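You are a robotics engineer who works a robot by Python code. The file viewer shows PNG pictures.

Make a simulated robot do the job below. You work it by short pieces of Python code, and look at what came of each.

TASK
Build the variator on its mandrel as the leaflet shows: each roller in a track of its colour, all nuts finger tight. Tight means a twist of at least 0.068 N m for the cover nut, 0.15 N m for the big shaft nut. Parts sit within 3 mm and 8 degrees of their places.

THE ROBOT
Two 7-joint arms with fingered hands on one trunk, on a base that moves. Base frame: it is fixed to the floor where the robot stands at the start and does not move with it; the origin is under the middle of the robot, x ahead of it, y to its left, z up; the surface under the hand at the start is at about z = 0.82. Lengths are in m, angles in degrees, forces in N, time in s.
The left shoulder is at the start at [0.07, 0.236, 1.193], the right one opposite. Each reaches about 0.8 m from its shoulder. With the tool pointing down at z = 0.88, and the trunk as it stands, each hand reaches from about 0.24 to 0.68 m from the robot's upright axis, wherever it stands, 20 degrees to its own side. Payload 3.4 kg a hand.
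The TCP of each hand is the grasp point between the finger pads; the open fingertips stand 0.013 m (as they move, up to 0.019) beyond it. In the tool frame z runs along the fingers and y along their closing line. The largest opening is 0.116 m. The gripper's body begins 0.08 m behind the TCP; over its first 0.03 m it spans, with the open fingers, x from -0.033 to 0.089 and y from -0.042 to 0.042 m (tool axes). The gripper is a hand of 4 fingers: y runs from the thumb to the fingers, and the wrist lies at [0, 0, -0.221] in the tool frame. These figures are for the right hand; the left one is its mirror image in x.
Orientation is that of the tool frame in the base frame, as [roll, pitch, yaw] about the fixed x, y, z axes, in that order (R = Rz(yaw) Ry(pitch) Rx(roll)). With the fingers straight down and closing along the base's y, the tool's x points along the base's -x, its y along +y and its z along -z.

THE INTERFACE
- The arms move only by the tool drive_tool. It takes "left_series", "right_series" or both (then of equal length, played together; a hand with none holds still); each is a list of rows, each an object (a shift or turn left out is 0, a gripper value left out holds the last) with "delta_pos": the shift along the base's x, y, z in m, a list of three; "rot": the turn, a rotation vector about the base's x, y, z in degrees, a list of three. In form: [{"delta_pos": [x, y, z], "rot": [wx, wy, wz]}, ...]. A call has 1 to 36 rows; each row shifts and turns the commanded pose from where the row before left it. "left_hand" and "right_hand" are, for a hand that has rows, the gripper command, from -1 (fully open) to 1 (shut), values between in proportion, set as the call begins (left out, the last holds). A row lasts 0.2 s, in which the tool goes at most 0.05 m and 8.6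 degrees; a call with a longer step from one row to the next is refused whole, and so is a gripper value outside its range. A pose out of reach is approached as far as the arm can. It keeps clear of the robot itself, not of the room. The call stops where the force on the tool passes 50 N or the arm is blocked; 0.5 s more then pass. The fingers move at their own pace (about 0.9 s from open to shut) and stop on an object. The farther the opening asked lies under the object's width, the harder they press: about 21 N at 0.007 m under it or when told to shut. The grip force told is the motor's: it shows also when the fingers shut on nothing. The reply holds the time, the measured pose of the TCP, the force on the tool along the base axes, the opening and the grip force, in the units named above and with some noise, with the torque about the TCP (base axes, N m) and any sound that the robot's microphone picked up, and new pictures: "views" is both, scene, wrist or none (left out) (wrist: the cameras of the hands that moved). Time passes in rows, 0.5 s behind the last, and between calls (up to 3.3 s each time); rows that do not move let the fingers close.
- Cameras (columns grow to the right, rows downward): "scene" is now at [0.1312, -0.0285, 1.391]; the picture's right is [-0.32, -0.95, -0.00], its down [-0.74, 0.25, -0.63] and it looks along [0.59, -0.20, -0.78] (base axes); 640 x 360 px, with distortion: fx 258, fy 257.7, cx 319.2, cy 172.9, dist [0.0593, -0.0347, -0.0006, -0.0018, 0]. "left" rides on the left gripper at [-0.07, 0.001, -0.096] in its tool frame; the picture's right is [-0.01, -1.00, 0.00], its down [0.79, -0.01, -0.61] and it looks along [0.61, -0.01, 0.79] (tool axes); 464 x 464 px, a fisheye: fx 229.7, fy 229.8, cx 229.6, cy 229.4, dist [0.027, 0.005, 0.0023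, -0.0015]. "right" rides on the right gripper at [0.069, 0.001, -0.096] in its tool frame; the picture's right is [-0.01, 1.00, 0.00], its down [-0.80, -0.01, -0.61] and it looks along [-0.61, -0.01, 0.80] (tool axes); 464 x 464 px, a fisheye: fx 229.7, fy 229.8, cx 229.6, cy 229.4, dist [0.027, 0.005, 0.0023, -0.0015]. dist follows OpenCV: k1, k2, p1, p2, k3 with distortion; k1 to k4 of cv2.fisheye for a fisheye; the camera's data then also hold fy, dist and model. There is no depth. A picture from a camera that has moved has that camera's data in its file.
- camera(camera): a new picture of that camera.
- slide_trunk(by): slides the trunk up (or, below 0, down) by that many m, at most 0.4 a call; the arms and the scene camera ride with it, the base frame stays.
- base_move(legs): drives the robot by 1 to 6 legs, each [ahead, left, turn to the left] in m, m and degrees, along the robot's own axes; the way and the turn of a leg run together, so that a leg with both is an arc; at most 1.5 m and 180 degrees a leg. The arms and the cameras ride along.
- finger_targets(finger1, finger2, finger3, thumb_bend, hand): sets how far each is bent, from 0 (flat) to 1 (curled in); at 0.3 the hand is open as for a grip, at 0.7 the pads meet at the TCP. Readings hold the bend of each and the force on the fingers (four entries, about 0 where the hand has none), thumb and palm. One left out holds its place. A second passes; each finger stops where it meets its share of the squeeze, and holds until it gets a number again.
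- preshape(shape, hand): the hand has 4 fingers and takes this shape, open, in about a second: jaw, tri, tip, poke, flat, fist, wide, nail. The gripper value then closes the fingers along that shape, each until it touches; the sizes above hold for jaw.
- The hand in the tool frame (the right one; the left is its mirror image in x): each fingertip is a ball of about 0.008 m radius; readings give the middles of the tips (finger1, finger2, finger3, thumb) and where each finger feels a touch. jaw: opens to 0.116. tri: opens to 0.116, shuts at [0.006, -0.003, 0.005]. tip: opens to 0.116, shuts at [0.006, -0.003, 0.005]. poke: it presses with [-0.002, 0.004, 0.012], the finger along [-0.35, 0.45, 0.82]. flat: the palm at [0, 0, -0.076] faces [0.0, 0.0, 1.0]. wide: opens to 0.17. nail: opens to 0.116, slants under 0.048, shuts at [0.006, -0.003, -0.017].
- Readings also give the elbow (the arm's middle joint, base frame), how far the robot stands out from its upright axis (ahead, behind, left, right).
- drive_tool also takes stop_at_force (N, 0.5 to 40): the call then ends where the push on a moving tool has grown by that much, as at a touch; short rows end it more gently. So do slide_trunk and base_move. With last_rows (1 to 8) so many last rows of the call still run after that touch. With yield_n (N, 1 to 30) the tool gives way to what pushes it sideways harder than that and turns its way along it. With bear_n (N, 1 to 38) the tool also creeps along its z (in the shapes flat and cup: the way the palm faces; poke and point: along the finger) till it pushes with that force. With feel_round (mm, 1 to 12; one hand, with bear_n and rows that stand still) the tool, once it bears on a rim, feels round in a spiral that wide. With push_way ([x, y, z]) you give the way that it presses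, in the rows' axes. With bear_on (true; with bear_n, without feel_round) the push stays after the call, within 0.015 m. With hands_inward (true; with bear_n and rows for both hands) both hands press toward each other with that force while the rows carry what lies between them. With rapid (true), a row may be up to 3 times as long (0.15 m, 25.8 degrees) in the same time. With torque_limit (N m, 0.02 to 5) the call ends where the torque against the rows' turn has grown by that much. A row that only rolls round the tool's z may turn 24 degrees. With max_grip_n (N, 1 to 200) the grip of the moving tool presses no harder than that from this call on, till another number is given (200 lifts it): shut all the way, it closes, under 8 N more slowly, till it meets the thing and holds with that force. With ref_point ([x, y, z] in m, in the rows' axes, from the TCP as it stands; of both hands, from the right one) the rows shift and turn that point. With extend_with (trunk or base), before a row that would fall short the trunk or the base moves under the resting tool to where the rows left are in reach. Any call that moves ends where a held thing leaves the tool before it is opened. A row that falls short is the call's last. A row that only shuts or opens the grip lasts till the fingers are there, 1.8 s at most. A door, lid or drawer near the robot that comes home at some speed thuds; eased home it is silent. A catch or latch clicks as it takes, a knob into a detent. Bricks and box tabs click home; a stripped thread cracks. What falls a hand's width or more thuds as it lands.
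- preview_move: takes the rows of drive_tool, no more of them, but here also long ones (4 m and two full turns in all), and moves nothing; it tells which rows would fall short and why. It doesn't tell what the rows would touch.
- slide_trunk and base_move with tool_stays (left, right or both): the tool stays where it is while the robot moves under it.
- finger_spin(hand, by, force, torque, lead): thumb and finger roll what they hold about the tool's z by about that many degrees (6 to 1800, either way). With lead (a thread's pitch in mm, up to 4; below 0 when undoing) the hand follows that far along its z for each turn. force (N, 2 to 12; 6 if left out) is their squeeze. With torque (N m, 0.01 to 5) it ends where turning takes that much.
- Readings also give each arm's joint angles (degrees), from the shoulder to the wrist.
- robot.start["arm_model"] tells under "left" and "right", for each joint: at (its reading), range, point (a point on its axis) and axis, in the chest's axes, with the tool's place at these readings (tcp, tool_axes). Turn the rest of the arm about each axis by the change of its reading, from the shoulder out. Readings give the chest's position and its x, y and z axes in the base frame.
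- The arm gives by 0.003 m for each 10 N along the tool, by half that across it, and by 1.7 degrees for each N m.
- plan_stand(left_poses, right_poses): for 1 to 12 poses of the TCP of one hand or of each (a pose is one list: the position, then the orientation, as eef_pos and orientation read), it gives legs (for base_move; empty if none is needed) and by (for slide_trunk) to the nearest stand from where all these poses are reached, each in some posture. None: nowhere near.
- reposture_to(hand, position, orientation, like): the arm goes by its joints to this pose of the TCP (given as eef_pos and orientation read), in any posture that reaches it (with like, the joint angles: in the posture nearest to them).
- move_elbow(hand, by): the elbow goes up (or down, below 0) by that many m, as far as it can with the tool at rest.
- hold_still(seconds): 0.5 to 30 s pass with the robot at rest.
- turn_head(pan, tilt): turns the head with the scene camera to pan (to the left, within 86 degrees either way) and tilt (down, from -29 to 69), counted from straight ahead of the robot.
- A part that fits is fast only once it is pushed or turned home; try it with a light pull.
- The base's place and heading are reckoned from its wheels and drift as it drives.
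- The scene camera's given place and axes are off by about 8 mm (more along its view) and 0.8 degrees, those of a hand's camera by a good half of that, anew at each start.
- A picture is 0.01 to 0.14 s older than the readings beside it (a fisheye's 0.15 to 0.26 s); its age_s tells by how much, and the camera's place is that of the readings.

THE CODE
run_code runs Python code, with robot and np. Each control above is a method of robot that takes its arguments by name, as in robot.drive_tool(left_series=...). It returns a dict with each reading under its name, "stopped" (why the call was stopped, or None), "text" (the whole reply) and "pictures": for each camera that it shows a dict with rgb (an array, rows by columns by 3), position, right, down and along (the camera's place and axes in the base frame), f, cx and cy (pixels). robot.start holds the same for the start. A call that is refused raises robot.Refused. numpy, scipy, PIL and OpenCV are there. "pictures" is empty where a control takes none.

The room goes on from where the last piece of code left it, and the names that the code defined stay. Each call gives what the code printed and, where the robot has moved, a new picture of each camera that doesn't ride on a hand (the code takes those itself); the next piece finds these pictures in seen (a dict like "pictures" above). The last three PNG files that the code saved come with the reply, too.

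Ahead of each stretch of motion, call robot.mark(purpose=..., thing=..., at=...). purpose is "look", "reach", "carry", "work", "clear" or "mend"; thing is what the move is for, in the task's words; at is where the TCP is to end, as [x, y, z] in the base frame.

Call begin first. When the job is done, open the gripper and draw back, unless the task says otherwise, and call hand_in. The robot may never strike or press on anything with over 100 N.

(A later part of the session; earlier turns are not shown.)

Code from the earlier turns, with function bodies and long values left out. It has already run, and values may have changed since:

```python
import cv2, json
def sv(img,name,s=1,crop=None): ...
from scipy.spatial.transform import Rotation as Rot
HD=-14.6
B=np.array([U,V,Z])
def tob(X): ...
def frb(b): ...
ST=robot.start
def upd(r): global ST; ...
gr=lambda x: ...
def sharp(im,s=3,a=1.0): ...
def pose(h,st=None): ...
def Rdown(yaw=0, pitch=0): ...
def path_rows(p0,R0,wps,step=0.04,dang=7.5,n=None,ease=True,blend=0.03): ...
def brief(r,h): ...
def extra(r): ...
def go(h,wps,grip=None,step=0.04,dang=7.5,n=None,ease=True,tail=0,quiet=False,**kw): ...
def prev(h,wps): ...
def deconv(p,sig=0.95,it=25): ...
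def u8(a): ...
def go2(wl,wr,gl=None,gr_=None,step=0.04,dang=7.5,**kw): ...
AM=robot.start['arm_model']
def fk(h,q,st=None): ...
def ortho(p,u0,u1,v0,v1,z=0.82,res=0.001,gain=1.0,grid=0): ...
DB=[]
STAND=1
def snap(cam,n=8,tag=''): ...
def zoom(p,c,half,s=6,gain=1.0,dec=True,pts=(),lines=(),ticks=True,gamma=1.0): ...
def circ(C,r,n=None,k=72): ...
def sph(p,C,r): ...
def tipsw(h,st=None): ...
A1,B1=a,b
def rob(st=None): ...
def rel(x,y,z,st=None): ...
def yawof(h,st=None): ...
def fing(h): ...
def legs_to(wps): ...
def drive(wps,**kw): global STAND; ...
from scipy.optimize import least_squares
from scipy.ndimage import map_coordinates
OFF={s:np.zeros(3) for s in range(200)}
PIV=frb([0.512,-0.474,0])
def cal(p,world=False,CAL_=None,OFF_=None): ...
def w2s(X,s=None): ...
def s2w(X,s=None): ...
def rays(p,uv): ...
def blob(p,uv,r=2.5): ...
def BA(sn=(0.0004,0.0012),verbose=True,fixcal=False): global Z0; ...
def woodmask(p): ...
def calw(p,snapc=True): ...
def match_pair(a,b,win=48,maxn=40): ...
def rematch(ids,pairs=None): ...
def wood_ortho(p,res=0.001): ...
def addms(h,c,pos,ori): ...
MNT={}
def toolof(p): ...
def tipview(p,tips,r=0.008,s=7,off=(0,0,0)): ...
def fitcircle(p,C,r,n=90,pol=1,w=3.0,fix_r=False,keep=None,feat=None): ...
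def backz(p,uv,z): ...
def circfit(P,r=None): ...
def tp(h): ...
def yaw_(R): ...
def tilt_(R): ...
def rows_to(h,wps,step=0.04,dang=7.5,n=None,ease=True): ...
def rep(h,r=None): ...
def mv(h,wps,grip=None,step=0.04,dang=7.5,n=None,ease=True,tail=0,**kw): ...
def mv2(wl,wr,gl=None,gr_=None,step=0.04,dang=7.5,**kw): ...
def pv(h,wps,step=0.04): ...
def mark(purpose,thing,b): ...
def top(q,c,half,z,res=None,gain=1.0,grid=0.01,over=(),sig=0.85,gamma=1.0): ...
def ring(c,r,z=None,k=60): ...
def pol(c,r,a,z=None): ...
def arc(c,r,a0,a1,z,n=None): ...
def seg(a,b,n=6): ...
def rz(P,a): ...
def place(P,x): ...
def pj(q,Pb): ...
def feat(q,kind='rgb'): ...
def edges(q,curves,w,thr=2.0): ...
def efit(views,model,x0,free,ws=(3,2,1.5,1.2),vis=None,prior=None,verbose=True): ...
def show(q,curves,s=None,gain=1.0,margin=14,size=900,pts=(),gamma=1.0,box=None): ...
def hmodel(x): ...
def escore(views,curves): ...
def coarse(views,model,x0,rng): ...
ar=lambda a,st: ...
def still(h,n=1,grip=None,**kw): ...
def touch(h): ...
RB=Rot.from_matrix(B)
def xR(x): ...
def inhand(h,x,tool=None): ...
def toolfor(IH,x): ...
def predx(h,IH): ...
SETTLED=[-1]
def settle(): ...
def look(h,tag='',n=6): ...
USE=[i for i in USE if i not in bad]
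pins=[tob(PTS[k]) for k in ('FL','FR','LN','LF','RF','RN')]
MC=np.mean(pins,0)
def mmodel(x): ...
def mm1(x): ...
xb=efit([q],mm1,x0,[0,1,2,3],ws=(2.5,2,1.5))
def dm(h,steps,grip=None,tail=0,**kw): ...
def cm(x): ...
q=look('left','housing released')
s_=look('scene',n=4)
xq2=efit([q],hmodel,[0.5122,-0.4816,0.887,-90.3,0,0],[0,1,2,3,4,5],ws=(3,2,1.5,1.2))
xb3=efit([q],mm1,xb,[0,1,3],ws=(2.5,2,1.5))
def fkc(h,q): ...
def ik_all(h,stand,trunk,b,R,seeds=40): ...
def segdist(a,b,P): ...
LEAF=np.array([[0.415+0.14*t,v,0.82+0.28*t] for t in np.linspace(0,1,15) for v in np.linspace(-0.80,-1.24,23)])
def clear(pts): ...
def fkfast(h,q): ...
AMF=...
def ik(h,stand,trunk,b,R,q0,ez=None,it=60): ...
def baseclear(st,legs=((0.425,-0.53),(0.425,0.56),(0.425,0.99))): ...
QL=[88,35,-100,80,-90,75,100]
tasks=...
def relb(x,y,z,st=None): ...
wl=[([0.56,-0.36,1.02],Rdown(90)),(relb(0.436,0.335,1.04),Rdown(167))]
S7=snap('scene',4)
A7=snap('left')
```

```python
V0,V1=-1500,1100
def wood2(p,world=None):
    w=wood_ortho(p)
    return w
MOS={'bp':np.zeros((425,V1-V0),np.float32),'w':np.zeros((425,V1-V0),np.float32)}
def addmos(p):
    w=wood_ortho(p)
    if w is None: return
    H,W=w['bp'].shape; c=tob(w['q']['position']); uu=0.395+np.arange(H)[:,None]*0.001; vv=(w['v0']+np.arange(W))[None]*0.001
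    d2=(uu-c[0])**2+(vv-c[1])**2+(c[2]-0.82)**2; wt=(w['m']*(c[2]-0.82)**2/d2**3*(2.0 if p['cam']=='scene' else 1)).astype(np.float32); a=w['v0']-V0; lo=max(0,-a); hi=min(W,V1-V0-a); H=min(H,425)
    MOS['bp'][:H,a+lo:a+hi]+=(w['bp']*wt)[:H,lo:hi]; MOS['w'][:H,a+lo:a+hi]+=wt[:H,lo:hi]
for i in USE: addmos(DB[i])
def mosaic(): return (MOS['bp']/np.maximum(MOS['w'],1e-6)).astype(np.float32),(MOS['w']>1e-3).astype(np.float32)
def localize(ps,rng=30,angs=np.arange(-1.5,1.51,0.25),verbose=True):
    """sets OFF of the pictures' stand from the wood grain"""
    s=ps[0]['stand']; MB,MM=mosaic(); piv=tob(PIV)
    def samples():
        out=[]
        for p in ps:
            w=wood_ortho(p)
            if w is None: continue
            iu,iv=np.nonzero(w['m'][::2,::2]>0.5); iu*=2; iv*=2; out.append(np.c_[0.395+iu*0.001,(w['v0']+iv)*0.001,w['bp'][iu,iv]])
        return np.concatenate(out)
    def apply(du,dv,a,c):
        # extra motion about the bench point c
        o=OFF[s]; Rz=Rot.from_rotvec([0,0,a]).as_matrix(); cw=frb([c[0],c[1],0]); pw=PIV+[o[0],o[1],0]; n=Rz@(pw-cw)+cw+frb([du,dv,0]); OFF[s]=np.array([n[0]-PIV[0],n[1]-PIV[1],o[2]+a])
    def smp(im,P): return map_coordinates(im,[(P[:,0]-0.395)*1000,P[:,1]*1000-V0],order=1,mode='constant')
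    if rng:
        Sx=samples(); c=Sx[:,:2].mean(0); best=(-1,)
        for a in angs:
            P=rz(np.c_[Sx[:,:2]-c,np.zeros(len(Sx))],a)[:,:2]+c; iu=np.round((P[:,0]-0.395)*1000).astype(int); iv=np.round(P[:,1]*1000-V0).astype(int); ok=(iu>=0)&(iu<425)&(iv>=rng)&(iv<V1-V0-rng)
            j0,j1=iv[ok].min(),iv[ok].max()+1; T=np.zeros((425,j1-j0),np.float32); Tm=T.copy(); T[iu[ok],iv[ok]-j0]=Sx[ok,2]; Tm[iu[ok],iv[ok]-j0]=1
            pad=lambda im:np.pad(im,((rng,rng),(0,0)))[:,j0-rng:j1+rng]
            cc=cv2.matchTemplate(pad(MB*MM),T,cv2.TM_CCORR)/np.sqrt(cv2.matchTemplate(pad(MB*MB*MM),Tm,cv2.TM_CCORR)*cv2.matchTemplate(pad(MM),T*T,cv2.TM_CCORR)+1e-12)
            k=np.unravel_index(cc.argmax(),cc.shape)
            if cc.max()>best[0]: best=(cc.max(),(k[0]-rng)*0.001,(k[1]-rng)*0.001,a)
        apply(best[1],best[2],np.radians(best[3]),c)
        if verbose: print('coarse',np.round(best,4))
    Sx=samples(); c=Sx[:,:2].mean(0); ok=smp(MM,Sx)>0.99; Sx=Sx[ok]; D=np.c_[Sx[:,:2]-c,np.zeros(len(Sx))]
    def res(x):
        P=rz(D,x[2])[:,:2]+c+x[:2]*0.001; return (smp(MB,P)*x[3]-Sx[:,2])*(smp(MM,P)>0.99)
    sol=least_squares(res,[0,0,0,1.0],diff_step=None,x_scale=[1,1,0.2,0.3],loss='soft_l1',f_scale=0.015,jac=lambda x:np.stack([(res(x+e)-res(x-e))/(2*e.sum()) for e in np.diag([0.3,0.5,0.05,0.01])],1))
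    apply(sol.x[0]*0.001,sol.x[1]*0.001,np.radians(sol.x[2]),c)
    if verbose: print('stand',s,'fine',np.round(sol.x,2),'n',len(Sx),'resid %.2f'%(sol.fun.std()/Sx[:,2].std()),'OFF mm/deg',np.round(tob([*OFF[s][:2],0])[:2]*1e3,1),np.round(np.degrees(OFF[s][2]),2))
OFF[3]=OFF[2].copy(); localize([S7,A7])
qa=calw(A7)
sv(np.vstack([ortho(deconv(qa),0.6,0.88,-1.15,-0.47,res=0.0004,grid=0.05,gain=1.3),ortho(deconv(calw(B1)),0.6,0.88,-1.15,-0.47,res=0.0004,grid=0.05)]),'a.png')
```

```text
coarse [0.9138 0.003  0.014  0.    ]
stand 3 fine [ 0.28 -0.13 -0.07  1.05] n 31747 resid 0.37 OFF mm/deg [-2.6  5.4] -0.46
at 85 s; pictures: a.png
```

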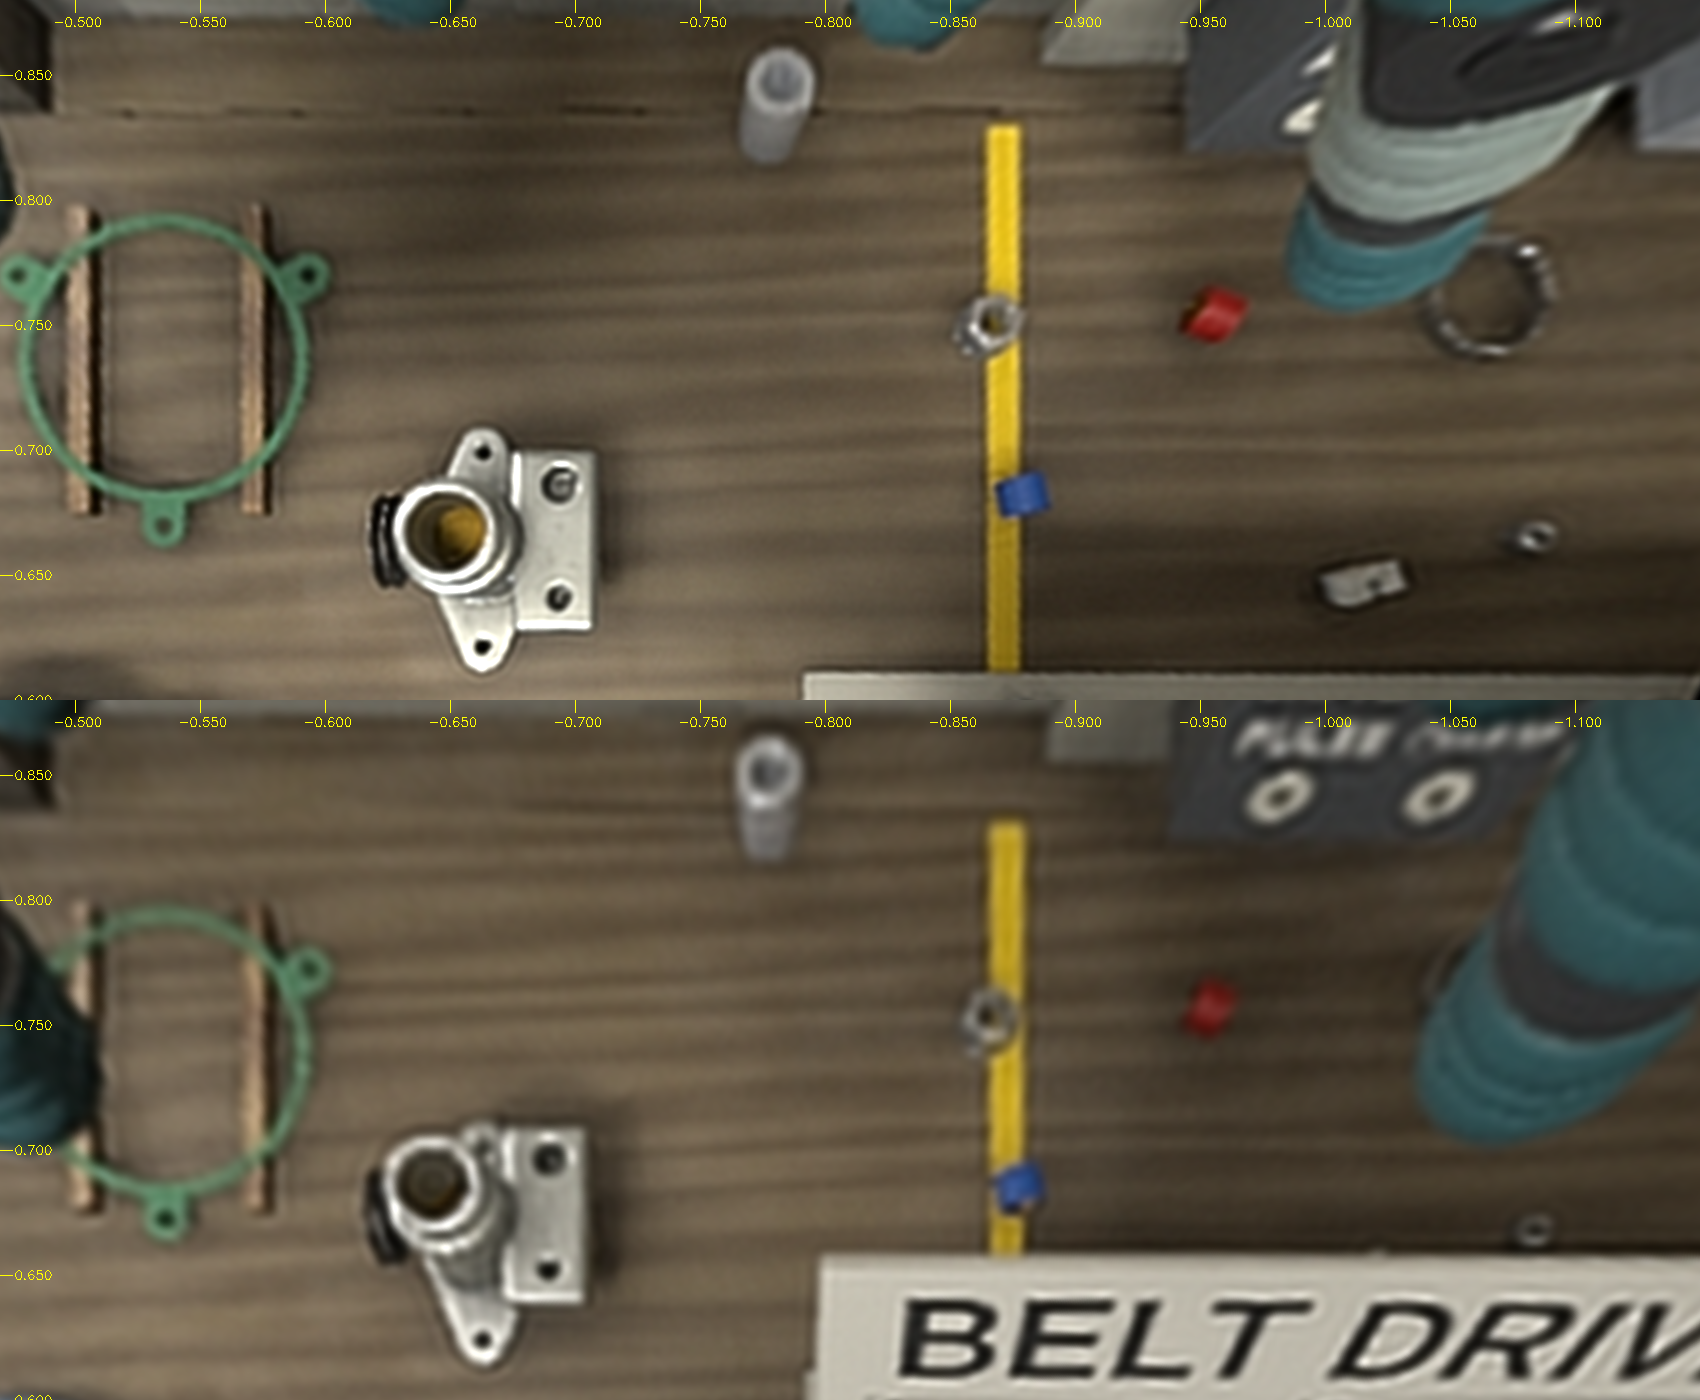

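```python
def cylsil(q,c,r,z0,z1,n=8):
    o=tob(q['position']); d=o[:2]-c[:2]; a=np.degrees(np.arctan2(d[1],d[0])); w=np.degrees(np.arccos(min(1,r/np.linalg.norm(d))))
    return [seg(pol(c,r,a+s*w,z0),pol(c,r,a+s*w,z1),n) for s in (-1,1)]+[arc(c,r,a-w+8,a+w-8,z0,16)]
def sleevem(q):
    def m(x):
        ro,ri,h=x[6:9] if len(x)>6 else SLP
        o=RB.apply(q['position'])-np.array(x[:3]); o=xR(x).inv().apply(o); qq={'position':frb(o)}
        return [place(P,x) for P in [arc((0,0),ro,0,360,0,40),arc((0,0),ri,0,360,0,30)]+cylsil(qq,np.zeros(3),ro,-h,-0.003)]
    return m
mark('reach','sleeve',[0.8065,-0.777,0.851])
r=mv('left',[([0.79,-0.772,0.92],Rdown(180)),([0.8055,-0.777,0.882],None)]); print(tob(ST['left_elbow']))
q=look('left','over sleeve'); 
m=sleevem(q); x1=coarse([q],m,[0.8255,-0.777,0.8536,0,0,0,0.0113,0.0072,0.033],{0:ar(0.003,0.0005),1:ar(0.003,0.0005)})
xsl=efit([q],m,x1,[0,1,2,6,7,8],ws=(2,1.5,1.2),prior={2:(0.8536,0.0005)})
sv(np.hstack([show(q,m(xsl),size=800,gain=1.3),cv2.resize(q['rgb'][::-1,::-1],(800,800))]),'a.png')
```

```text
left t=86.8 at [ 0.806  -0.7759  0.88  ] yaw 180.0 tilt [0.1 0.3] F [0.1 0.7 0.7] M [-0.01 -0.02  0.01] w 0.1536 g 0.1 j [ 84  48 -98  72 -90  77 130]
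  >> left joints allow a turn about the tool's z of: [300.0, -40.0]
[ 0.5616 -0.6126  1.1728]
fit [0.8259, -0.7751, 0.8536, 0.0, 0.0, 0.0, 0.012, 0.007, 0.0291] n 100 med px 0.14 sd [0.7, 0.11, 1.0, 0.14, 0.17, 0.82]
at 87 s; pictures: scene, a.png
```

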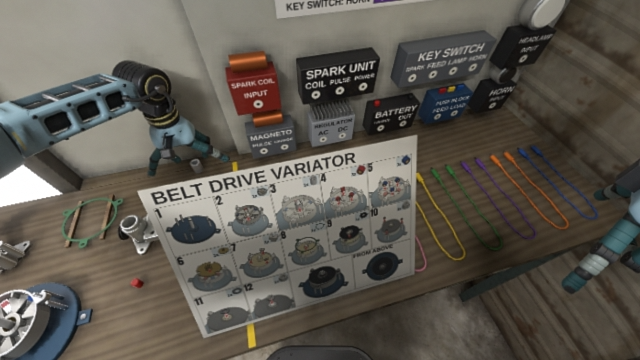

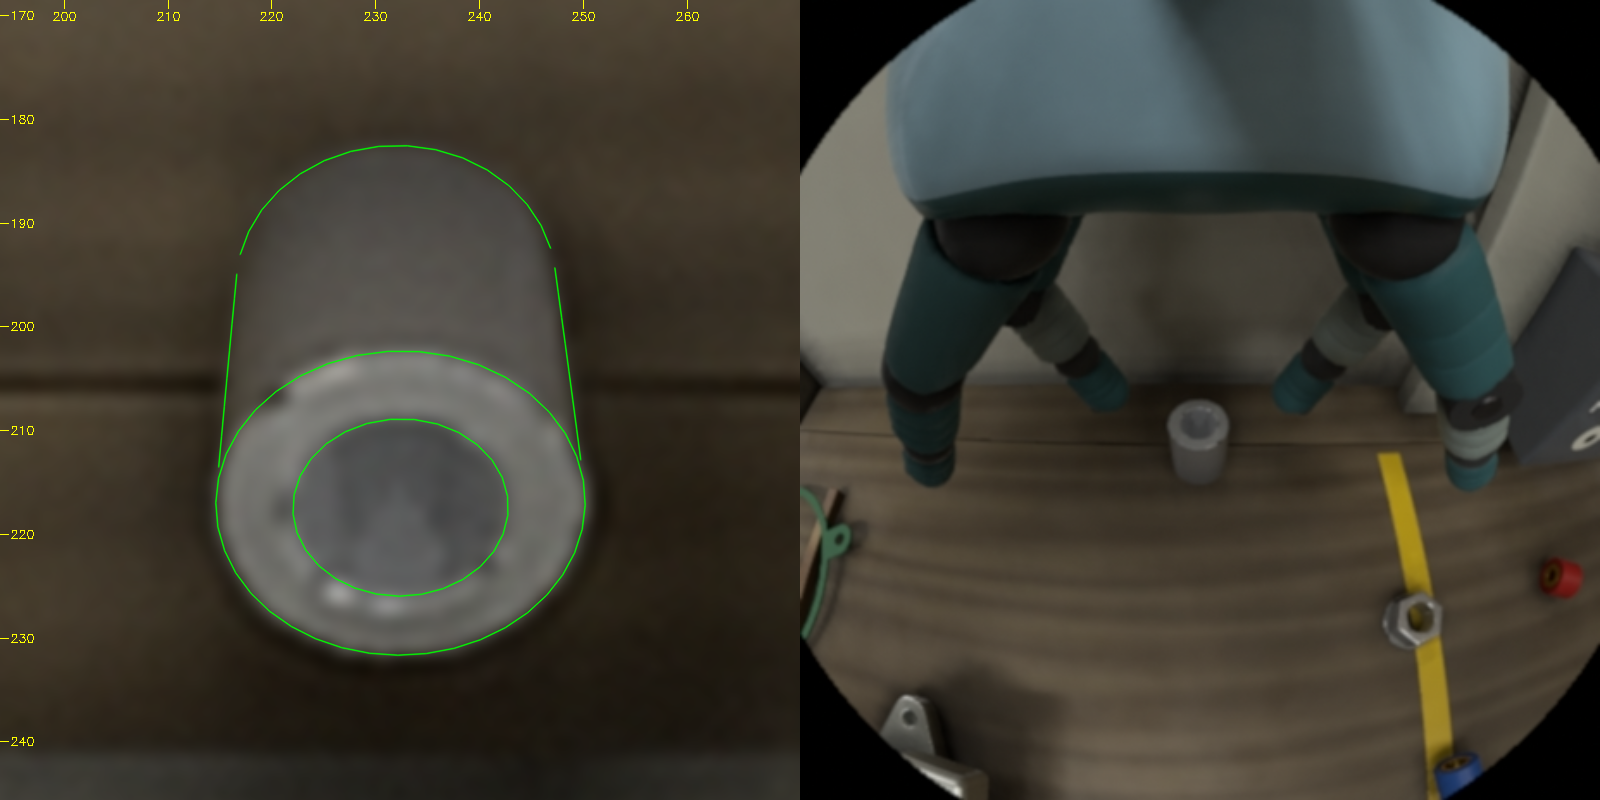

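```python
q0=q
r=mv('left',[([0.8075,-0.7752,0.851],Rdown(180))],step=0.015)
q=look('left','at sleeve'); 
def topm(x): return [place(arc((0,0),x[6],0,360,0,40),x),place(arc((0,0),x[7],0,360,0,30),x)]
x1=coarse([q],topm,xsl,{0:ar(0.003,0.0005),1:ar(0.002,0.0005)})
xs2=efit([q,q0],topm,x1,[0,1,2,6,7],ws=(2,1.5,1.2))
xs3=efit([q],sleevem(q),xs2,[0,1,6,7,8],ws=(2,1.5,1.2))
b,R=tp('left'); print('in tool',inhand('left',xs3)[0])
tw=b+(RB*R).apply(np.array(ST['left_fingertips']))
sv(show(q,sleevem(q)(xs3)+[sph(q,frb(t),0.008)@B.T for t in tw[1:3]],size=900,gain=1.3),'a.png')
```

```text
left t=88.5 at [ 0.8079 -0.7771  0.8526] yaw -180.0 tilt [ 0.  -0.2] F [0.4 0.6 0.1] M [-0.02 -0.01 -0.04] w 0.1536 g 0.2 j [ 81  46 -98  69 -90  74 128]
  >> left joints allow a turn about the tool's z of: [300.0, -40.0]
fit [0.8276, -0.7764, 0.8513, 0.0, 0.0, 0.0, 0.0124, 0.0075, 0.0291] n 130 med px 0.26 sd [1.19, 0.12, 1.46, 0.18, 0.17]
fit [0.8276, -0.7765, 0.8513, 0.0, 0.0, 0.0, 0.0123, 0.0074, 0.03] n 99 med px 0.14 sd [0.14, 0.09, 0.09, 0.16, 0.54]
in tool [ 0.0198 -0.0005  0.0013]
at 89 s; pictures: scene, a.png
```

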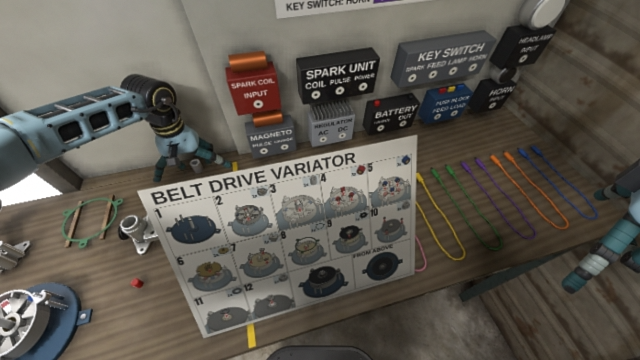

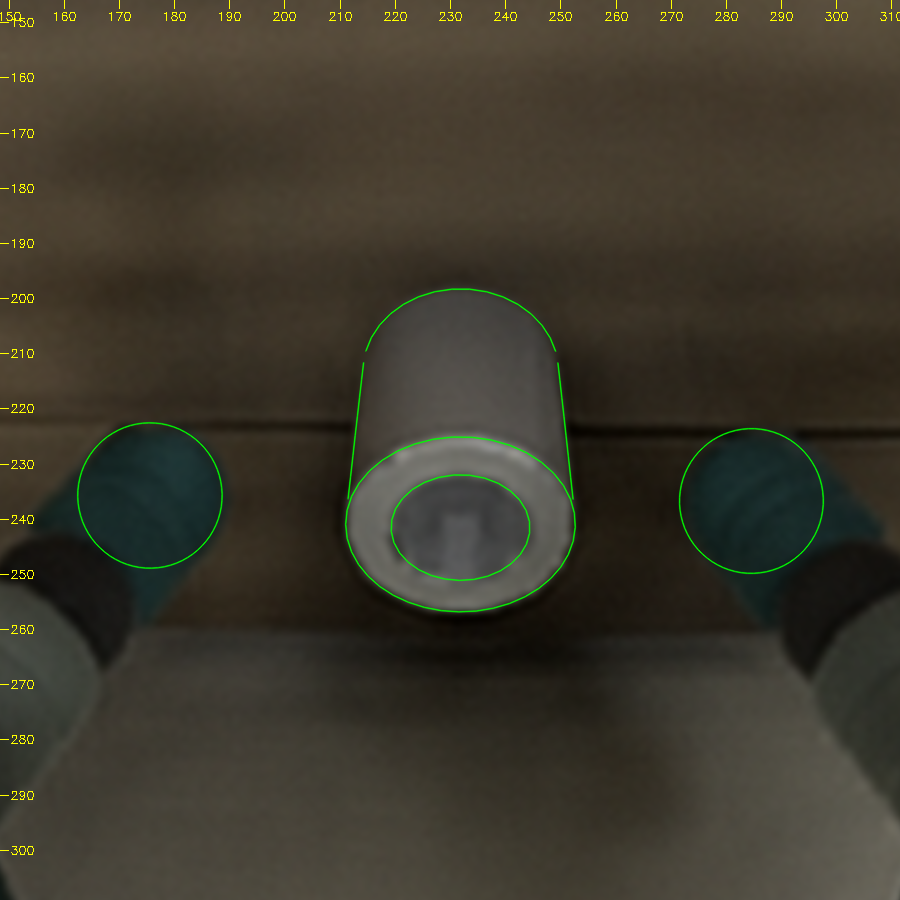

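```python
r=dm('left',[([0.0003,0.0003,-0.003],0,1)])
r=upd(robot.finger_targets(finger2=0.76,finger3=0.76,hand='left')); fing('left'); touch('left')
q=look('left','sleeve gripped'); fing('left')
x1=coarse([q],topm,xs3,{0:ar(0.003,0.0005),1:ar(0.004,0.0005)})
xs4=efit([q],sleevem(q),x1,[0,1],ws=(2,1.5,1.2)); print('in tool',inhand('left',xs4)[0])
b,R=tp('left'); tw=b+(RB*R).apply(np.array(ST['left_fingertips']))
sv(show(q,sleevem(q)(xs4)+[sph(q,frb(t),0.008)@B.T for t in tw[1:3]],size=800,gain=1.3),'a.png')
```

```text
left t=89.6 at [ 0.8083 -0.7767  0.852 ] yaw 179.9 tilt [ 0.  -0.2] F [ 0.6 -0.7 -0.1] M [ 0.01 -0.03 -0.01] w 0.1536 g 0.0 j [ 81  46 -98  68 -90  74 128]
  >> left joints allow a turn about the tool's z of: [300.0, -40.0]
left fingers w 0.1536 bend [0.09, 0.64, 0.63, 0.14] tips [[-0.0193, 0.084, -0.0048], [0.0189, 0.0172, 0.0035], [0.0189, -0.018, 0.0029], [-0.0188, -0.0838, -0.0042]] ff [0.0, 4.9, 4.5, 0.1, 0.0, 0.0]
touch [None, [0.0182, 0.0107, 0.0034], [0.0207, -0.0118, 0.0032], None] meanF [ 0.13 -0.2  -0.07]
left fingers w 0.1536 bend [0.09, 0.64, 0.63, 0.14] tips [[-0.0193, 0.084, -0.0048], [0.0189, 0.0172, 0.0035], [0.0189, -0.018, 0.0029], [-0.0188, -0.0838, -0.0042]] ff [0.0, 5.3, 4.7, 0.1, 0.1, 0.0]
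fit [0.8294, -0.7761, 0.8513, 0.0, 0.0, 0.0, 0.0123, 0.0074, 0.03] n 102 med px 0.26 sd [0.13, 0.11]
in tool [ 0.0213 -0.0007  0.0009]
at 91 s; pictures: scene, a.png
```

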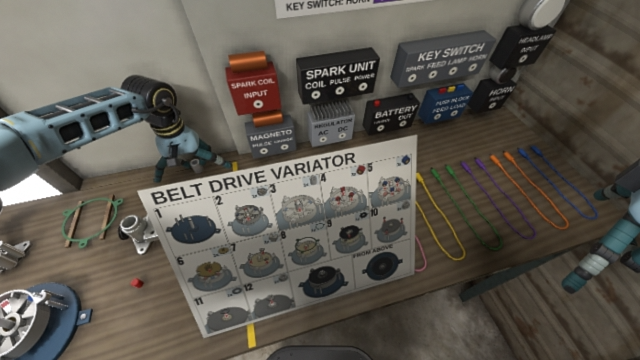

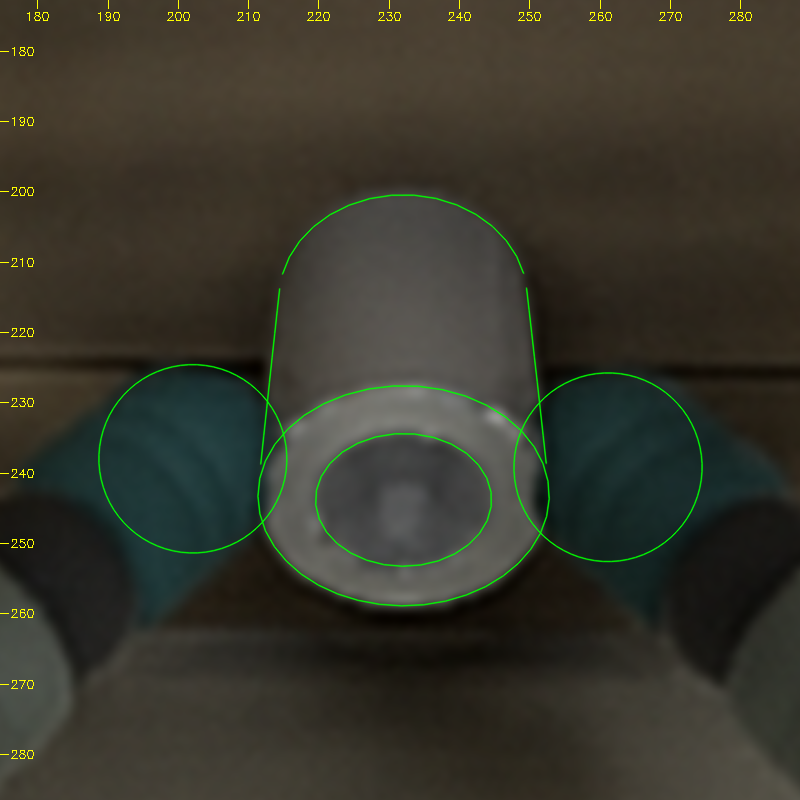

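```python
for p in DB:
    if 'st' in p and p['cam']=='left':
        P,R=toolof(p); st=p['st']; P2,R2=pose('left',st); C=np.array(st['chest axes']); Pf=C.T@fk('left',st['left_joint angles'])[0]+st['chest position']
        print(p['id'],p['tag'][:22].ljust(22),'cam',tob(P),'eef-cam',np.round(tob(P2-P)*1e3,1),'fk-cam',np.round(tob(Pf-P)*1e3,1),'chest z',st['chest position'][2],st['left_joint angles'])
```

```text
11                        cam [ 0.5797 -0.1479  1.1197] eef-cam [ 2.5  0.8 -0.6] fk-cam [-1.9  3.3  0.1] chest z 1.1938 [111.0, 54.4, -95.3, 65.1, -83.9, 105.8, 12.1]
14                        cam [ 0.4773 -0.3106  1.033 ] eef-cam [ 0.7  0.3 -1.1] fk-cam [-1.4  2.3 -1.9] chest z 1.1923 [106.6, 61.8, -98.4, 112.0, -80.4, 93.1, 152.2]
17                        cam [ 0.4773 -0.3105  1.033 ] eef-cam [ 0.7  0.2 -1.1] fk-cam [-1.4  2.7 -1.9] chest z 1.1923 [106.6, 61.9, -98.4, 112.0, -80.4, 93.1, 152.1]
20                        cam [ 0.7116 -0.1573  1.032 ] eef-cam [ 0.3 -1.9  0.8] fk-cam [-2.   2.7  0.4] chest z 1.1939 [106.6, 61.8, -98.4, 112.0, -80.4, 93.1, 152.1]
23 over housing           cam [ 0.7557 -0.1553  0.9062] eef-cam [-1.1 -0.1  1. ] fk-cam [-2.3  2.3  1.5] chest z 1.1939 [92.2, 58.1, -104.0, 101.2, -91.2, 78.0, 146.8]
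24 housing gripped        cam [ 0.7561 -0.1558  0.8562] eef-cam [ 0.5 -0.2 -0.3] fk-cam [-2.9  3.2  0. ] chest z 1.1946 [87.5, 55.7, -107.3, 97.7, -94.2, 71.2, 147.3]
25 housing gripped        cam [ 0.7561 -0.1559  0.856 ] eef-cam [ 0.5 -0.1 -0.3] fk-cam [-2.7  2.9  0.2] chest z 1.1946 [87.5, 55.6, -107.3, 97.7, -94.3, 71.2, 147.4]
26 housing lifted         cam [ 0.7502 -0.157   0.8822] eef-cam [ 0.4  0.1 -1. ] fk-cam [-2.3  2.4 -0.2] chest z 1.1946 [89.5, 57.3, -105.3, 100.8, -93.3, 74.7, 148.3]
27 housing after slip     cam [ 0.75   -0.158   0.8823] eef-cam [ 1.3  0.1 -1.9] fk-cam [-2.1  3.7 -0.9] chest z 1.1946 [89.4, 57.4, -105.3, 100.9, -93.5, 74.5, 148.3]
29 housing pre-grip 2     cam [ 0.7599 -0.1843  0.8427] eef-cam [-1.2 -0.9 -1.2] fk-cam [-2.2  1.6  0.3] chest z 1.1946 [84.4, 49.5, -105.4, 92.4, -94.9, 70.6, 157.0]
30 housing gripped 2      cam [ 0.7598 -0.1832  0.8436] eef-cam [-0.9 -1.6  0.6] fk-cam [-2.8  1.1 -0.4] chest z 1.1946 [84.4, 49.6, -105.4, 92.5, -94.9, 70.6, 156.9]
31 housing gripped 3      cam [ 0.7607 -0.1836  0.8431] eef-cam [-1.  -1.4 -0.4] fk-cam [-2.9  0.9 -0. ] chest z 1.1946 [84.4, 49.6, -105.4, 92.5, -95.0, 70.5, 157.0]
32 housing gripped 4      cam [ 0.7609 -0.1834  0.843 ] eef-cam [-1.  -1.3 -0.3] fk-cam [-3.1  1.  -0. ] chest z 1.1946 [84.4, 49.6, -105.4, 92.5, -95.0, 70.5, 157.0]
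33 housing lifted         cam [ 0.7606 -0.1829  0.8538] eef-cam [-0.5 -1.  -0.7] fk-cam [-2.5  2.3  0.7] chest z 1.1946 [85.5, 50.5, -104.8, 93.6, -94.4, 72.0, 157.0]
35 housing pre-grip 3     cam [ 0.751  -0.1818  0.9095] eef-cam [-0.3 -0.2 -1.3] fk-cam [-2.1  1.7 -0.7] chest z 1.1938 [92.2, 53.4, -103.8, 99.4, -90.8, 78.1, 141.4]
37 housing gripped 5      cam [ 0.7514 -0.1831  0.8549] eef-cam [-0.6 -0.4 -1.4] fk-cam [-2.6  3.1 -1.1] chest z 1.1938 [86.0, 51.4, -105.6, 95.8, -94.3, 71.6, 140.3]
38 housing lifted         cam [ 0.7248 -0.183   0.9248] eef-cam [-0.9  0.  -3.1] fk-cam [-2.1  4.2 -2.6] chest z 1.1964 [92.8, 56.1, -102.6, 106.4, -91.0, 79.7, 145.2]
39 housing over mandrel   cam [ 0.5246 -0.4611  0.9686] eef-cam [ 0.6  1.6 -1.4] fk-cam [-1.5  4.6  0.5] chest z 1.1964 [93.6, -1.2, -94.6, 84.3, -86.3, 85.3, 81.1]
41 housing entering       cam [ 0.5258 -0.4598  0.9051] eef-cam [ 0.6  2.2 -0.1] fk-cam [-0.3  3.   1.3] chest z 1.1964 [87.9, -2.3, -100.0, 81.9, -90.9, 79.7, 80.4]
43 housing entering settl cam [ 0.5258 -0.4599  0.9052] eef-cam [ 0.6  2.2 -0.1] fk-cam [-0.4  3.2  1.2] chest z 1.1964 [87.9, -2.3, -100.0, 81.9, -90.9, 79.7, 80.4]
44 housing seated?        cam [ 0.5252 -0.4595  0.8803] eef-cam [0.7 1.2 0.7] fk-cam [-0.7  2.6  2. ] chest z 1.1964 [85.6, -3.0, -102.0, 80.5, -92.6, 77.5, 80.1]
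46 housing seated         cam [ 0.5252 -0.4603  0.8815] eef-cam [ 1.5  2.2 -1.2] fk-cam [0.2 3.  0.8] chest z 1.1964 [85.6, -3.2, -102.0, 80.0, -92.4, 77.7, 79.5]
48 housing released       cam [ 0.526  -0.4584  0.9572] eef-cam [ 0.2  1.3 -0.7] fk-cam [-0.2  3.7  2.1] chest z 1.1964 [92.6, -1.1, -95.4, 83.8, -86.9, 84.8, 80.1]
51                        cam [ 0.7026 -0.7324  1.0439] eef-cam [-0.1  0.5  0.4] fk-cam [-2.2  2.3  0.9] chest z 1.1954 [103.5, 73.1, -93.0, 106.7, -83.3, 98.5, 137.3]
52 over sleeve            cam [ 0.8113 -0.7792  0.8797] eef-cam [-0.6 -1.3  0.7] fk-cam [-2.9  0.4  0.6] chest z 1.195 [84.1, 48.1, -98.0, 71.9, -90.4, 77.0, 129.9]
53 at sleeve              cam [ 0.8129 -0.7801  0.8525] eef-cam [-0.2  0.4  0.5] fk-cam [-2.9  2.1  0.5] chest z 1.195 [81.0, 46.6, -98.2, 68.7, -90.4, 73.9, 128.4]
54 sleeve gripped         cam [ 0.8132 -0.7798  0.8522] eef-cam [-0.4  0.4 -2.5] fk-cam [-3.1  2.1 -0.7] chest z 1.195 [80.8, 46.5, -98.2, 68.5, -90.5, 73.7, 128.3]
at 91 s; pictures: none, as the robot has not moved
```

```python
KF={}
def meas(h):
    c=robot.camera(camera=h)['pictures'][h]; c['cam']=h; P1,R1=toolof(c); P2,R2=pose(h)
    return (P1+P2+[0,0,0.0005])/2,Rot.concatenate([R1,R2]).mean()
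def kf_predict(h,rows,r):
    if h not in KF: return
    if r['stopped'] or 'short' in r['text']: KF.pop(h); return
    k=KF[h]; d=np.sum([x.get('delta_pos',[0,0,0]) for x in rows],0); ang=0
    for x in rows:
        k['R']=Rot.from_rotvec(np.radians(x.get('rot',[0,0,0])))*k['R']; ang+=np.linalg.norm(x.get('rot',[0,0,0]))
    L=np.linalg.norm(d)
    if L>0 or ang>0:
        k['P']=k['P']+d; k['v']+=min(0.0002+0.006*L+ang*1e-5,0.0012)**2; k['vr']+=min(0.05+1.0*L+0.003*ang,0.3)**2; k['new']=True
def kf_update(h):
    if h in KF and not KF[h]['new']: return
    P,R=meas(h)
    if h in KF and np.linalg.norm(P-KF[h]['P'])>0.004: KF.pop(h)
    if h not in KF: KF[h]=dict(P=P,R=R,v=0.0006**2,vr=0.1**2,new=False); return
    k=KF[h]; g_=k['v']/(k['v']+0.0006**2); k['P']=k['P']+g_*(P-k['P']); k['v']*=1-g_
    g_=k['vr']/(k['vr']+0.1**2); k['R']=Rot.from_rotvec(g_*(R*k['R'].inv()).as_rotvec())*k['R']; k['vr']*=1-g_; k['new']=False
def tps(h):
    if h not in KF: kf_update(h)
    return KF[h]['P'],KF[h]['R']
def tp(h):
    P,R=tps(h); return tob(s2w(P)),Rot.from_rotvec([0,0,OFF[STAND][2]])*R
def settle():
    if ST['t']!=SETTLED[0]: upd(robot.hold_still(seconds=0.5)); SETTLED[0]=ST['t']
    for h in ('left','right'): kf_update(h)
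def look(h,tag='',n=6,wait=True):
    if wait: settle()
    else:
        SETTLED[0]=ST['t']; settle()
    p=snap(h,n,tag)
    if h!='scene':
        P,R=tps(h); m,M=MNT[h]; p['position']=P+R.apply(m); p['right'],p['down'],p['along']=(R*M).as_matrix().T
    return calw(p)
def dt(**k):
    r=upd(robot.drive_tool(**k))
    for h in ('left','right'):
        if h+'_series' in k:
            if any(x in k for x in ('bear_n','yield_n','feel_round')): KF.pop(h,None)
            else: kf_predict(h,k[h+'_series'],r)
    return r
def mv(h,wps,grip=None,step=0.04,dang=7.5,n=None,ease=True,tail=0,**kw):
    rows=rows_to(h,wps,step,dang,n,ease)+[{'delta_pos':[0,0,0]}]*tail
    while rows:
        a={h+'_series':rows[:36]}; rows=rows[36:]
        if grip is not None: a[h+'_hand']=grip
        r=dt(**a,**kw)
        if r['stopped']: break
    rep(h,r); extra(r); return r
def mv2(wl,wr,gl=None,gr_=None,step=0.04,dang=7.5,**kw):
    n=max(len(rows_to('left',wl,step,dang)),len(rows_to('right',wr,step,dang)))
    a=rows_to('left',wl,step,dang,n); b=rows_to('right',wr,step,dang,n)
    while a:
        k={'left_series':a[:36],'right_series':b[:36]}; a=a[36:]; b=b[36:]
        if gl is not None: k['left_hand']=gl
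        if gr_ is not None: k['right_hand']=gr_
        r=dt(**k,**kw)
        if r['stopped']: break
    rep('left',r); rep('right',r); extra(r); return r
def dm(h,steps,grip=None,tail=0,**kw):
    Ri=Rot.from_rotvec([0,0,-OFF[STAND][2]]); rows=[]
    for d,a,n in steps:
        a=np.array([0,0,a],float) if np.isscalar(a) else np.array(a,float)
        rows+=[{'delta_pos':[float(v) for v in Ri.apply(frb(d))/n],'rot':[float(v) for v in Ri.apply(frb(a))/n]}]*n
    k={h+'_series':rows+[{'delta_pos':[0,0,0]}]*tail}
    if grip is not None: k[h+'_hand']=grip
    r=dt(**k,**kw); rep(h,r); extra(r); return r
def still(h,n=1,grip=None,**kw): return dm(h,[([0,0,0],0,n)],grip,**kw)
def extra(r):
    known=('t:','left_','right_','trunk travel','robot x','stands out','chest','head pan','left joints allow','right joints allow','stopped in')
    for l in r['text'].split('\n'):
        if not l.startswith(known): print('  >>',l)
def drive(wps,**kw):
    global STAND
    o=OFF[STAND].copy(); w=[(*tob(w2s(frb([u,v,0])))[:2],hb-np.degrees(o[2])) for u,v,hb in wps]
    lg=legs_to(w); r=upd(robot.base_move(legs=lg,**kw)); STAND+=1; OFF[STAND]=o; KF.clear()
    print('legs',np.round(lg,3).tolist(),'now',np.round(robw(),4),'stand',STAND,'STOP',r['stopped']); extra(r); return r
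def robw():
    x,y,h=ST['robot x, y, heading']; b=tob(s2w([x,y,0])); return (b[0],b[1],h-HD+np.degrees(OFF[STAND][2]))
def relb(x,y,z,st=None):
    u,v,hb=st or robw(); return rz([x,y,0],hb)+[u,v,z]
def elbow(h): return tob(s2w(ST[h+'_elbow']))
mark('carry','sleeve',[0.50,-0.49,0.895])
r=dm('left',[([0,0,0.008],0,2),([-0.004,0,0.022],0,2)],tail=2); fing('left'); touch('left')
q=look('left','sleeve lifted',wait=False); b,R=tp('left')
SLP=np.array([0.0120,0.0072,0.0295]); m=sleevem(q)
x1=coarse([q],m,np.r_[b+(RB*R).apply([0.0195,-0.0006,-0.0015]),0,0,0],{0:ar(0.003,0.0005),1:ar(0.002,0.0005),2:ar(0.002,0.001)})
xl=efit([q],m,x1,[0,1,2,4,5],ws=(2,1.5,1.2)); print('in tool',inhand('left',xl)[0])
sv(show(q,m(xl),size=800,gain=1.3),'a.png')
```

```text
left t=92.5 at [ 0.8029 -0.7761  0.8807] yaw -179.9 tilt [ 0.  -0.2] F [ 0.7  0.8 -1.4] M [ 0.01 -0.02  0.  ] w 0.1536 g 4.7 j [  86   49 -100   73  -88   76  130]
left fingers w 0.1536 bend [0.09, 0.64, 0.63, 0.14] tips [[-0.0193, 0.084, -0.0048], [0.0189, 0.0172, 0.0035], [0.019, -0.0176, 0.0035], [-0.0188, -0.0838, -0.0042]] ff [0.0, 4.9, 4.6, 0.0, 0.0, 0.0]
touch [None, [0.0188, 0.0106, 0.0027], [0.0202, -0.0132, 0.0027], None] meanF [-0.92 -0.   -0.62]
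fit [0.8214, -0.7751, 0.8826, 0.0, -1.286, 1.014] n 102 med px 0.15 sd [0.42, 0.12, 0.5, 0.41, 0.44]
in tool [ 0.0185 -0.001  -0.0019]
at 92 s; pictures: scene, a.png
```

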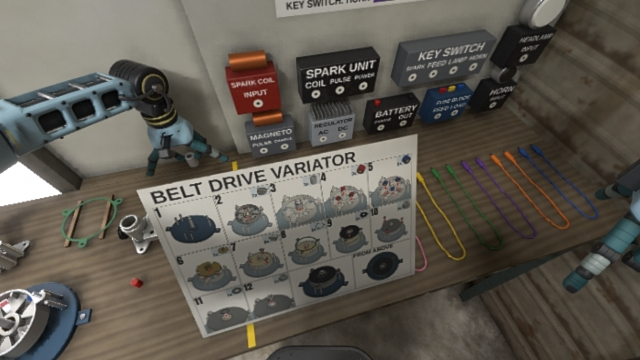

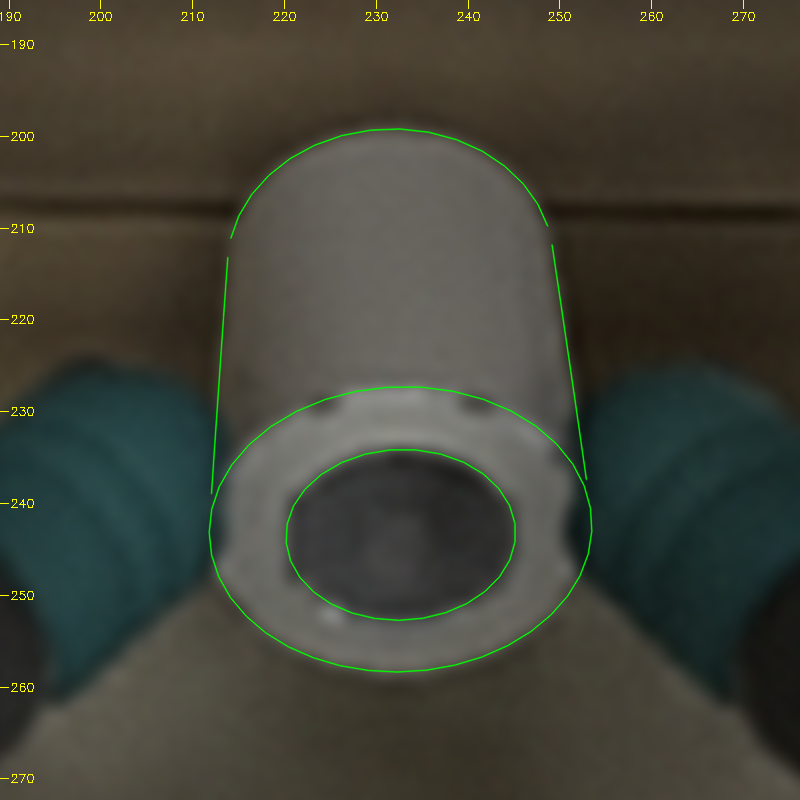

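```python
xa=xl.copy(); xa[4:6]*=0.6; IH=inhand('left',xa); IH=(np.array([0.019,-0.0009,-0.0017]),IH[1])
HW=np.array([MC[0],MC[1],0.8855,-90.2,0,0])    # housing on the mandrel (world)
T=toolfor(IH,[MC[0],MC[1],0.959,-15,0,0]); print(T[0],yaw_(T[1]),tilt_(T[1]))
wl=[([0.775,-0.76,0.95],None),([0.66,-0.66,0.98],Rdown(175)),([0.53,-0.52,0.975],Rdown(167)),T]
pv('left',wl+[(T[0]-[0,0,0.07],None)])
r=mv('left',wl); print(elbow('left')); fing('left')
r=upd(robot.turn_head(pan=58,tilt=54)); SETTLED[0]=ST['t']
q=look('left','sleeve over shaft'); s_=look('scene',n=4)
x1=coarse([q],hmodel,HW,{0:ar(0.004,0.001),1:ar(0.004,0.001)})
xh=efit([q],hmodel,x1,[0,1,2,3],ws=(2,1.5,1.2))
m=sleevem(q); xp=predx('left',IH); xl=efit([q],m,xp,[0,1,2,4,5],ws=(2,1.5,1.2)); print(xp)
sv(np.hstack([show(q,hmodel(xh)+m(xl)+[ring([xh[0],xh[1],xh[2]+0.0335],0.005)],size=900,gain=1.2),show(s_,hmodel(xh)+sleevem(s_)(xl),size=900)]),'a.png')
```

```text
[ 0.4957 -0.4769  0.9571] 165.06746040690717 [0.7598 0.4381]
preview left : every row is in reach
left t=96.5 at [ 0.4957 -0.4769  0.9571] yaw 165.1 tilt [0.8 0.4] F [-0.4 -0.5  0. ] M [0.   0.03 0.02] w 0.1536 g 4.3 j [ 97 139 -96 126 -96  91  78]
[ 0.1885 -0.488   1.1719]
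left fingers w 0.1536 bend [0.09, 0.65, 0.63, 0.14] tips [[-0.0193, 0.084, -0.0048], [0.0189, 0.0172, 0.0035], [0.019, -0.0176, 0.0035], [-0.0188, -0.0838, -0.0042]] ff [0.1, 4.8, 4.5, 0.0, 0.0, 0.1]
fit [0.5148, -0.4791, 0.8867, -90.1838, 0.0, 0.0] n 374 med px 0.28 sd [0.1, 0.07, 0.21, 0.13]
fit [0.5154, -0.4802, 0.96, -15.1534, -1.1945, 0.6861] n 102 med px 0.16 sd [0.46, 0.15, 0.55, 0.47, 0.53]
[  0.5147  -0.4806   0.9604 -15.1534  -0.217    0.1557]
at 98 s; pictures: scene, a.png
```

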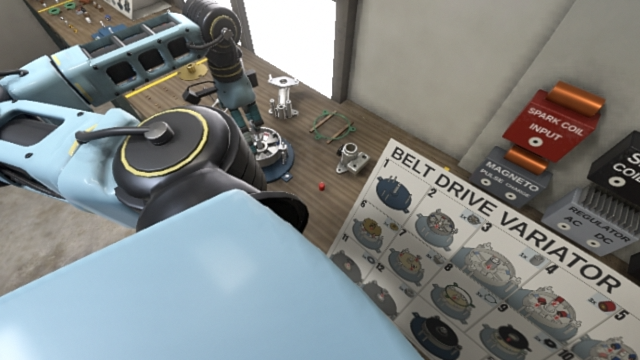

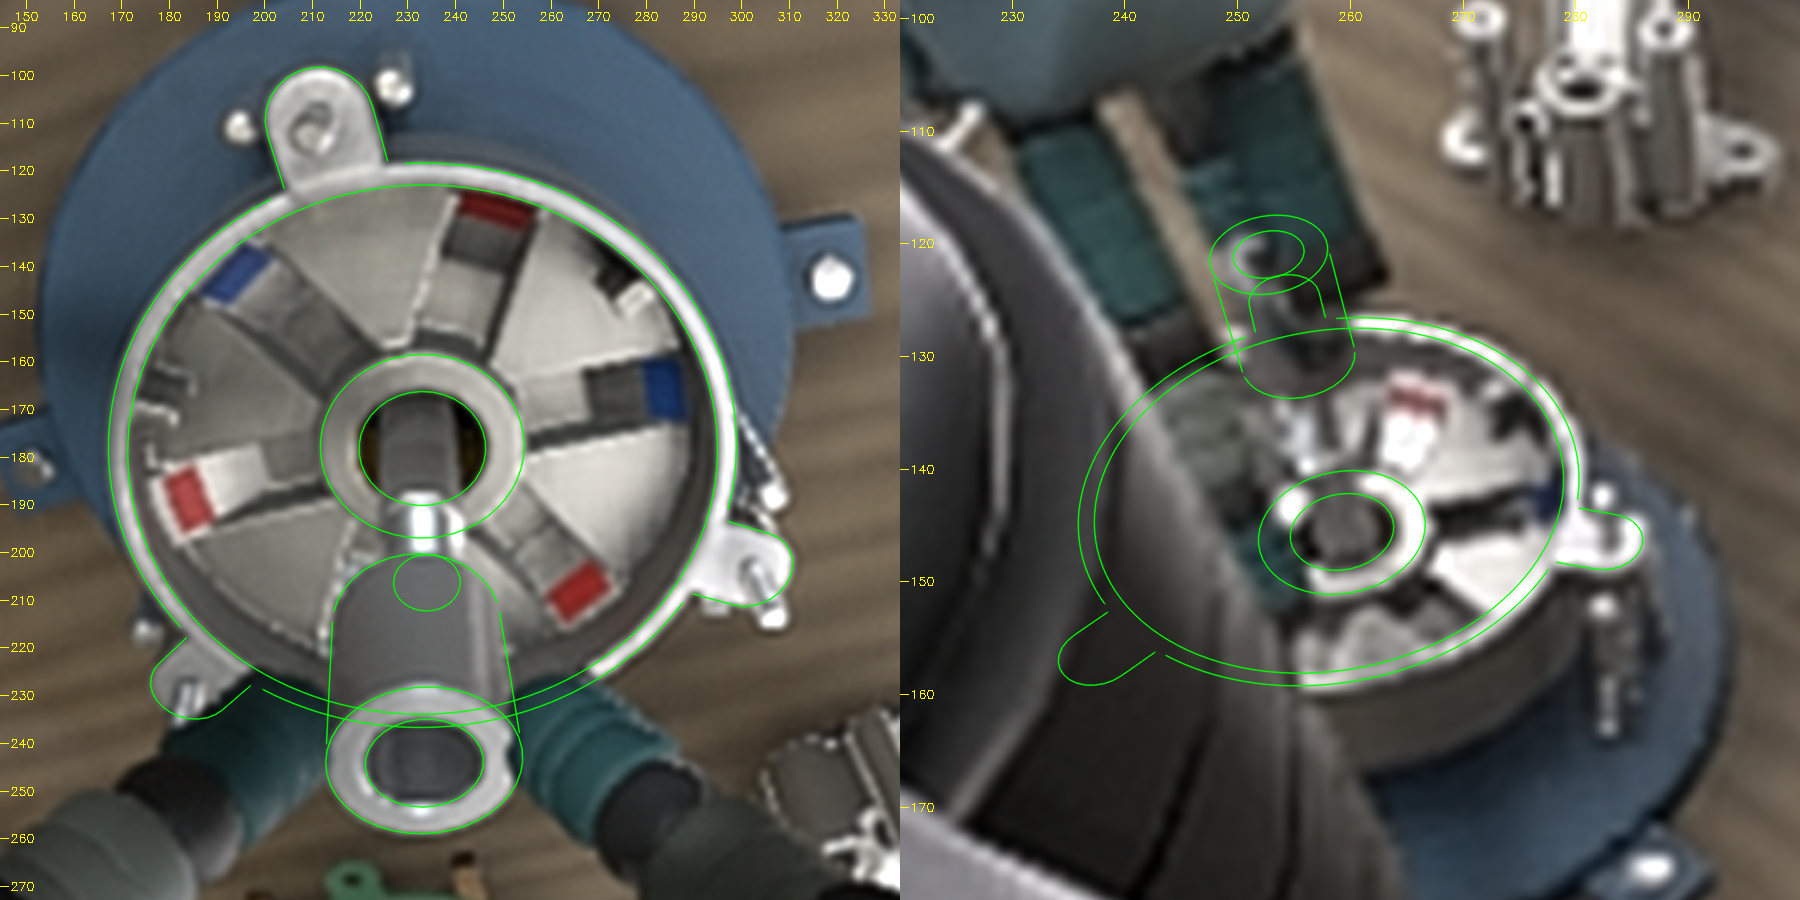

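```python
mark('work','sleeve',[0.4957,-0.476,0.888])
r=dm('left',[([-0.0001,0.0009,-0.007],[0.8,-0.3,0],2),([0,0,-0.063],0,13)],stop_at_force=2.5); fing('left')
q=look('left','sleeve in'); touch('left'); b,R=tp('left')
xh=efit([q],hmodel,xh,[0,1,2,3],ws=(3,2,1.5,1.2))
xl=efit([q],topm,np.r_[predx('left',IH),SLP],[0,1],ws=(3,2,1.5,1.2))
sv(np.hstack([show(q,hmodel(xh)[3:6]+topm(xl),size=900,gain=1.2)]),'a.png')
```

```text
left t=102.0 at [ 0.4953 -0.4754  0.8896] yaw 164.9 tilt [0.8 1. ] F [-1.5 -0.8 -1.6] M [ 0.01  0.03 -0.01] w 0.1536 g 5.3 j [  96  138 -109  124 -103   80   79] STOP: stopped in row 15 (left hand): the force on the tool changed by as much as was asked; the commanded pose now lies on the row's line, as far along as the tool got
left fingers w 0.1536 bend [0.09, 0.64, 0.63, 0.14] tips [[-0.0193, 0.084, -0.0048], [0.0189, 0.0172, 0.0035], [0.019, -0.0176, 0.0035], [-0.0188, -0.0838, -0.0042]] ff [0.0, 5.5, 4.6, 0.0, 0.0, 0.0]
touch [None, [0.0188, 0.0102, 0.0031], [0.0207, -0.0118, 0.0028], None] meanF [-1.26 -0.83 -1.44]
fit [0.5145, -0.4794, 0.8871, -90.3012, 0.0, 0.0] n 327 med px 0.25 sd [0.08, 0.06, 0.11, 0.13]
fit [0.5133, -0.4793, 0.8915, -15.1569, 0.5459, -0.0637, 0.012, 0.0072, 0.0295] n 62 med px 0.34 sd [0.13, 0.21]
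at 103 s; pictures: scene, a.png
```

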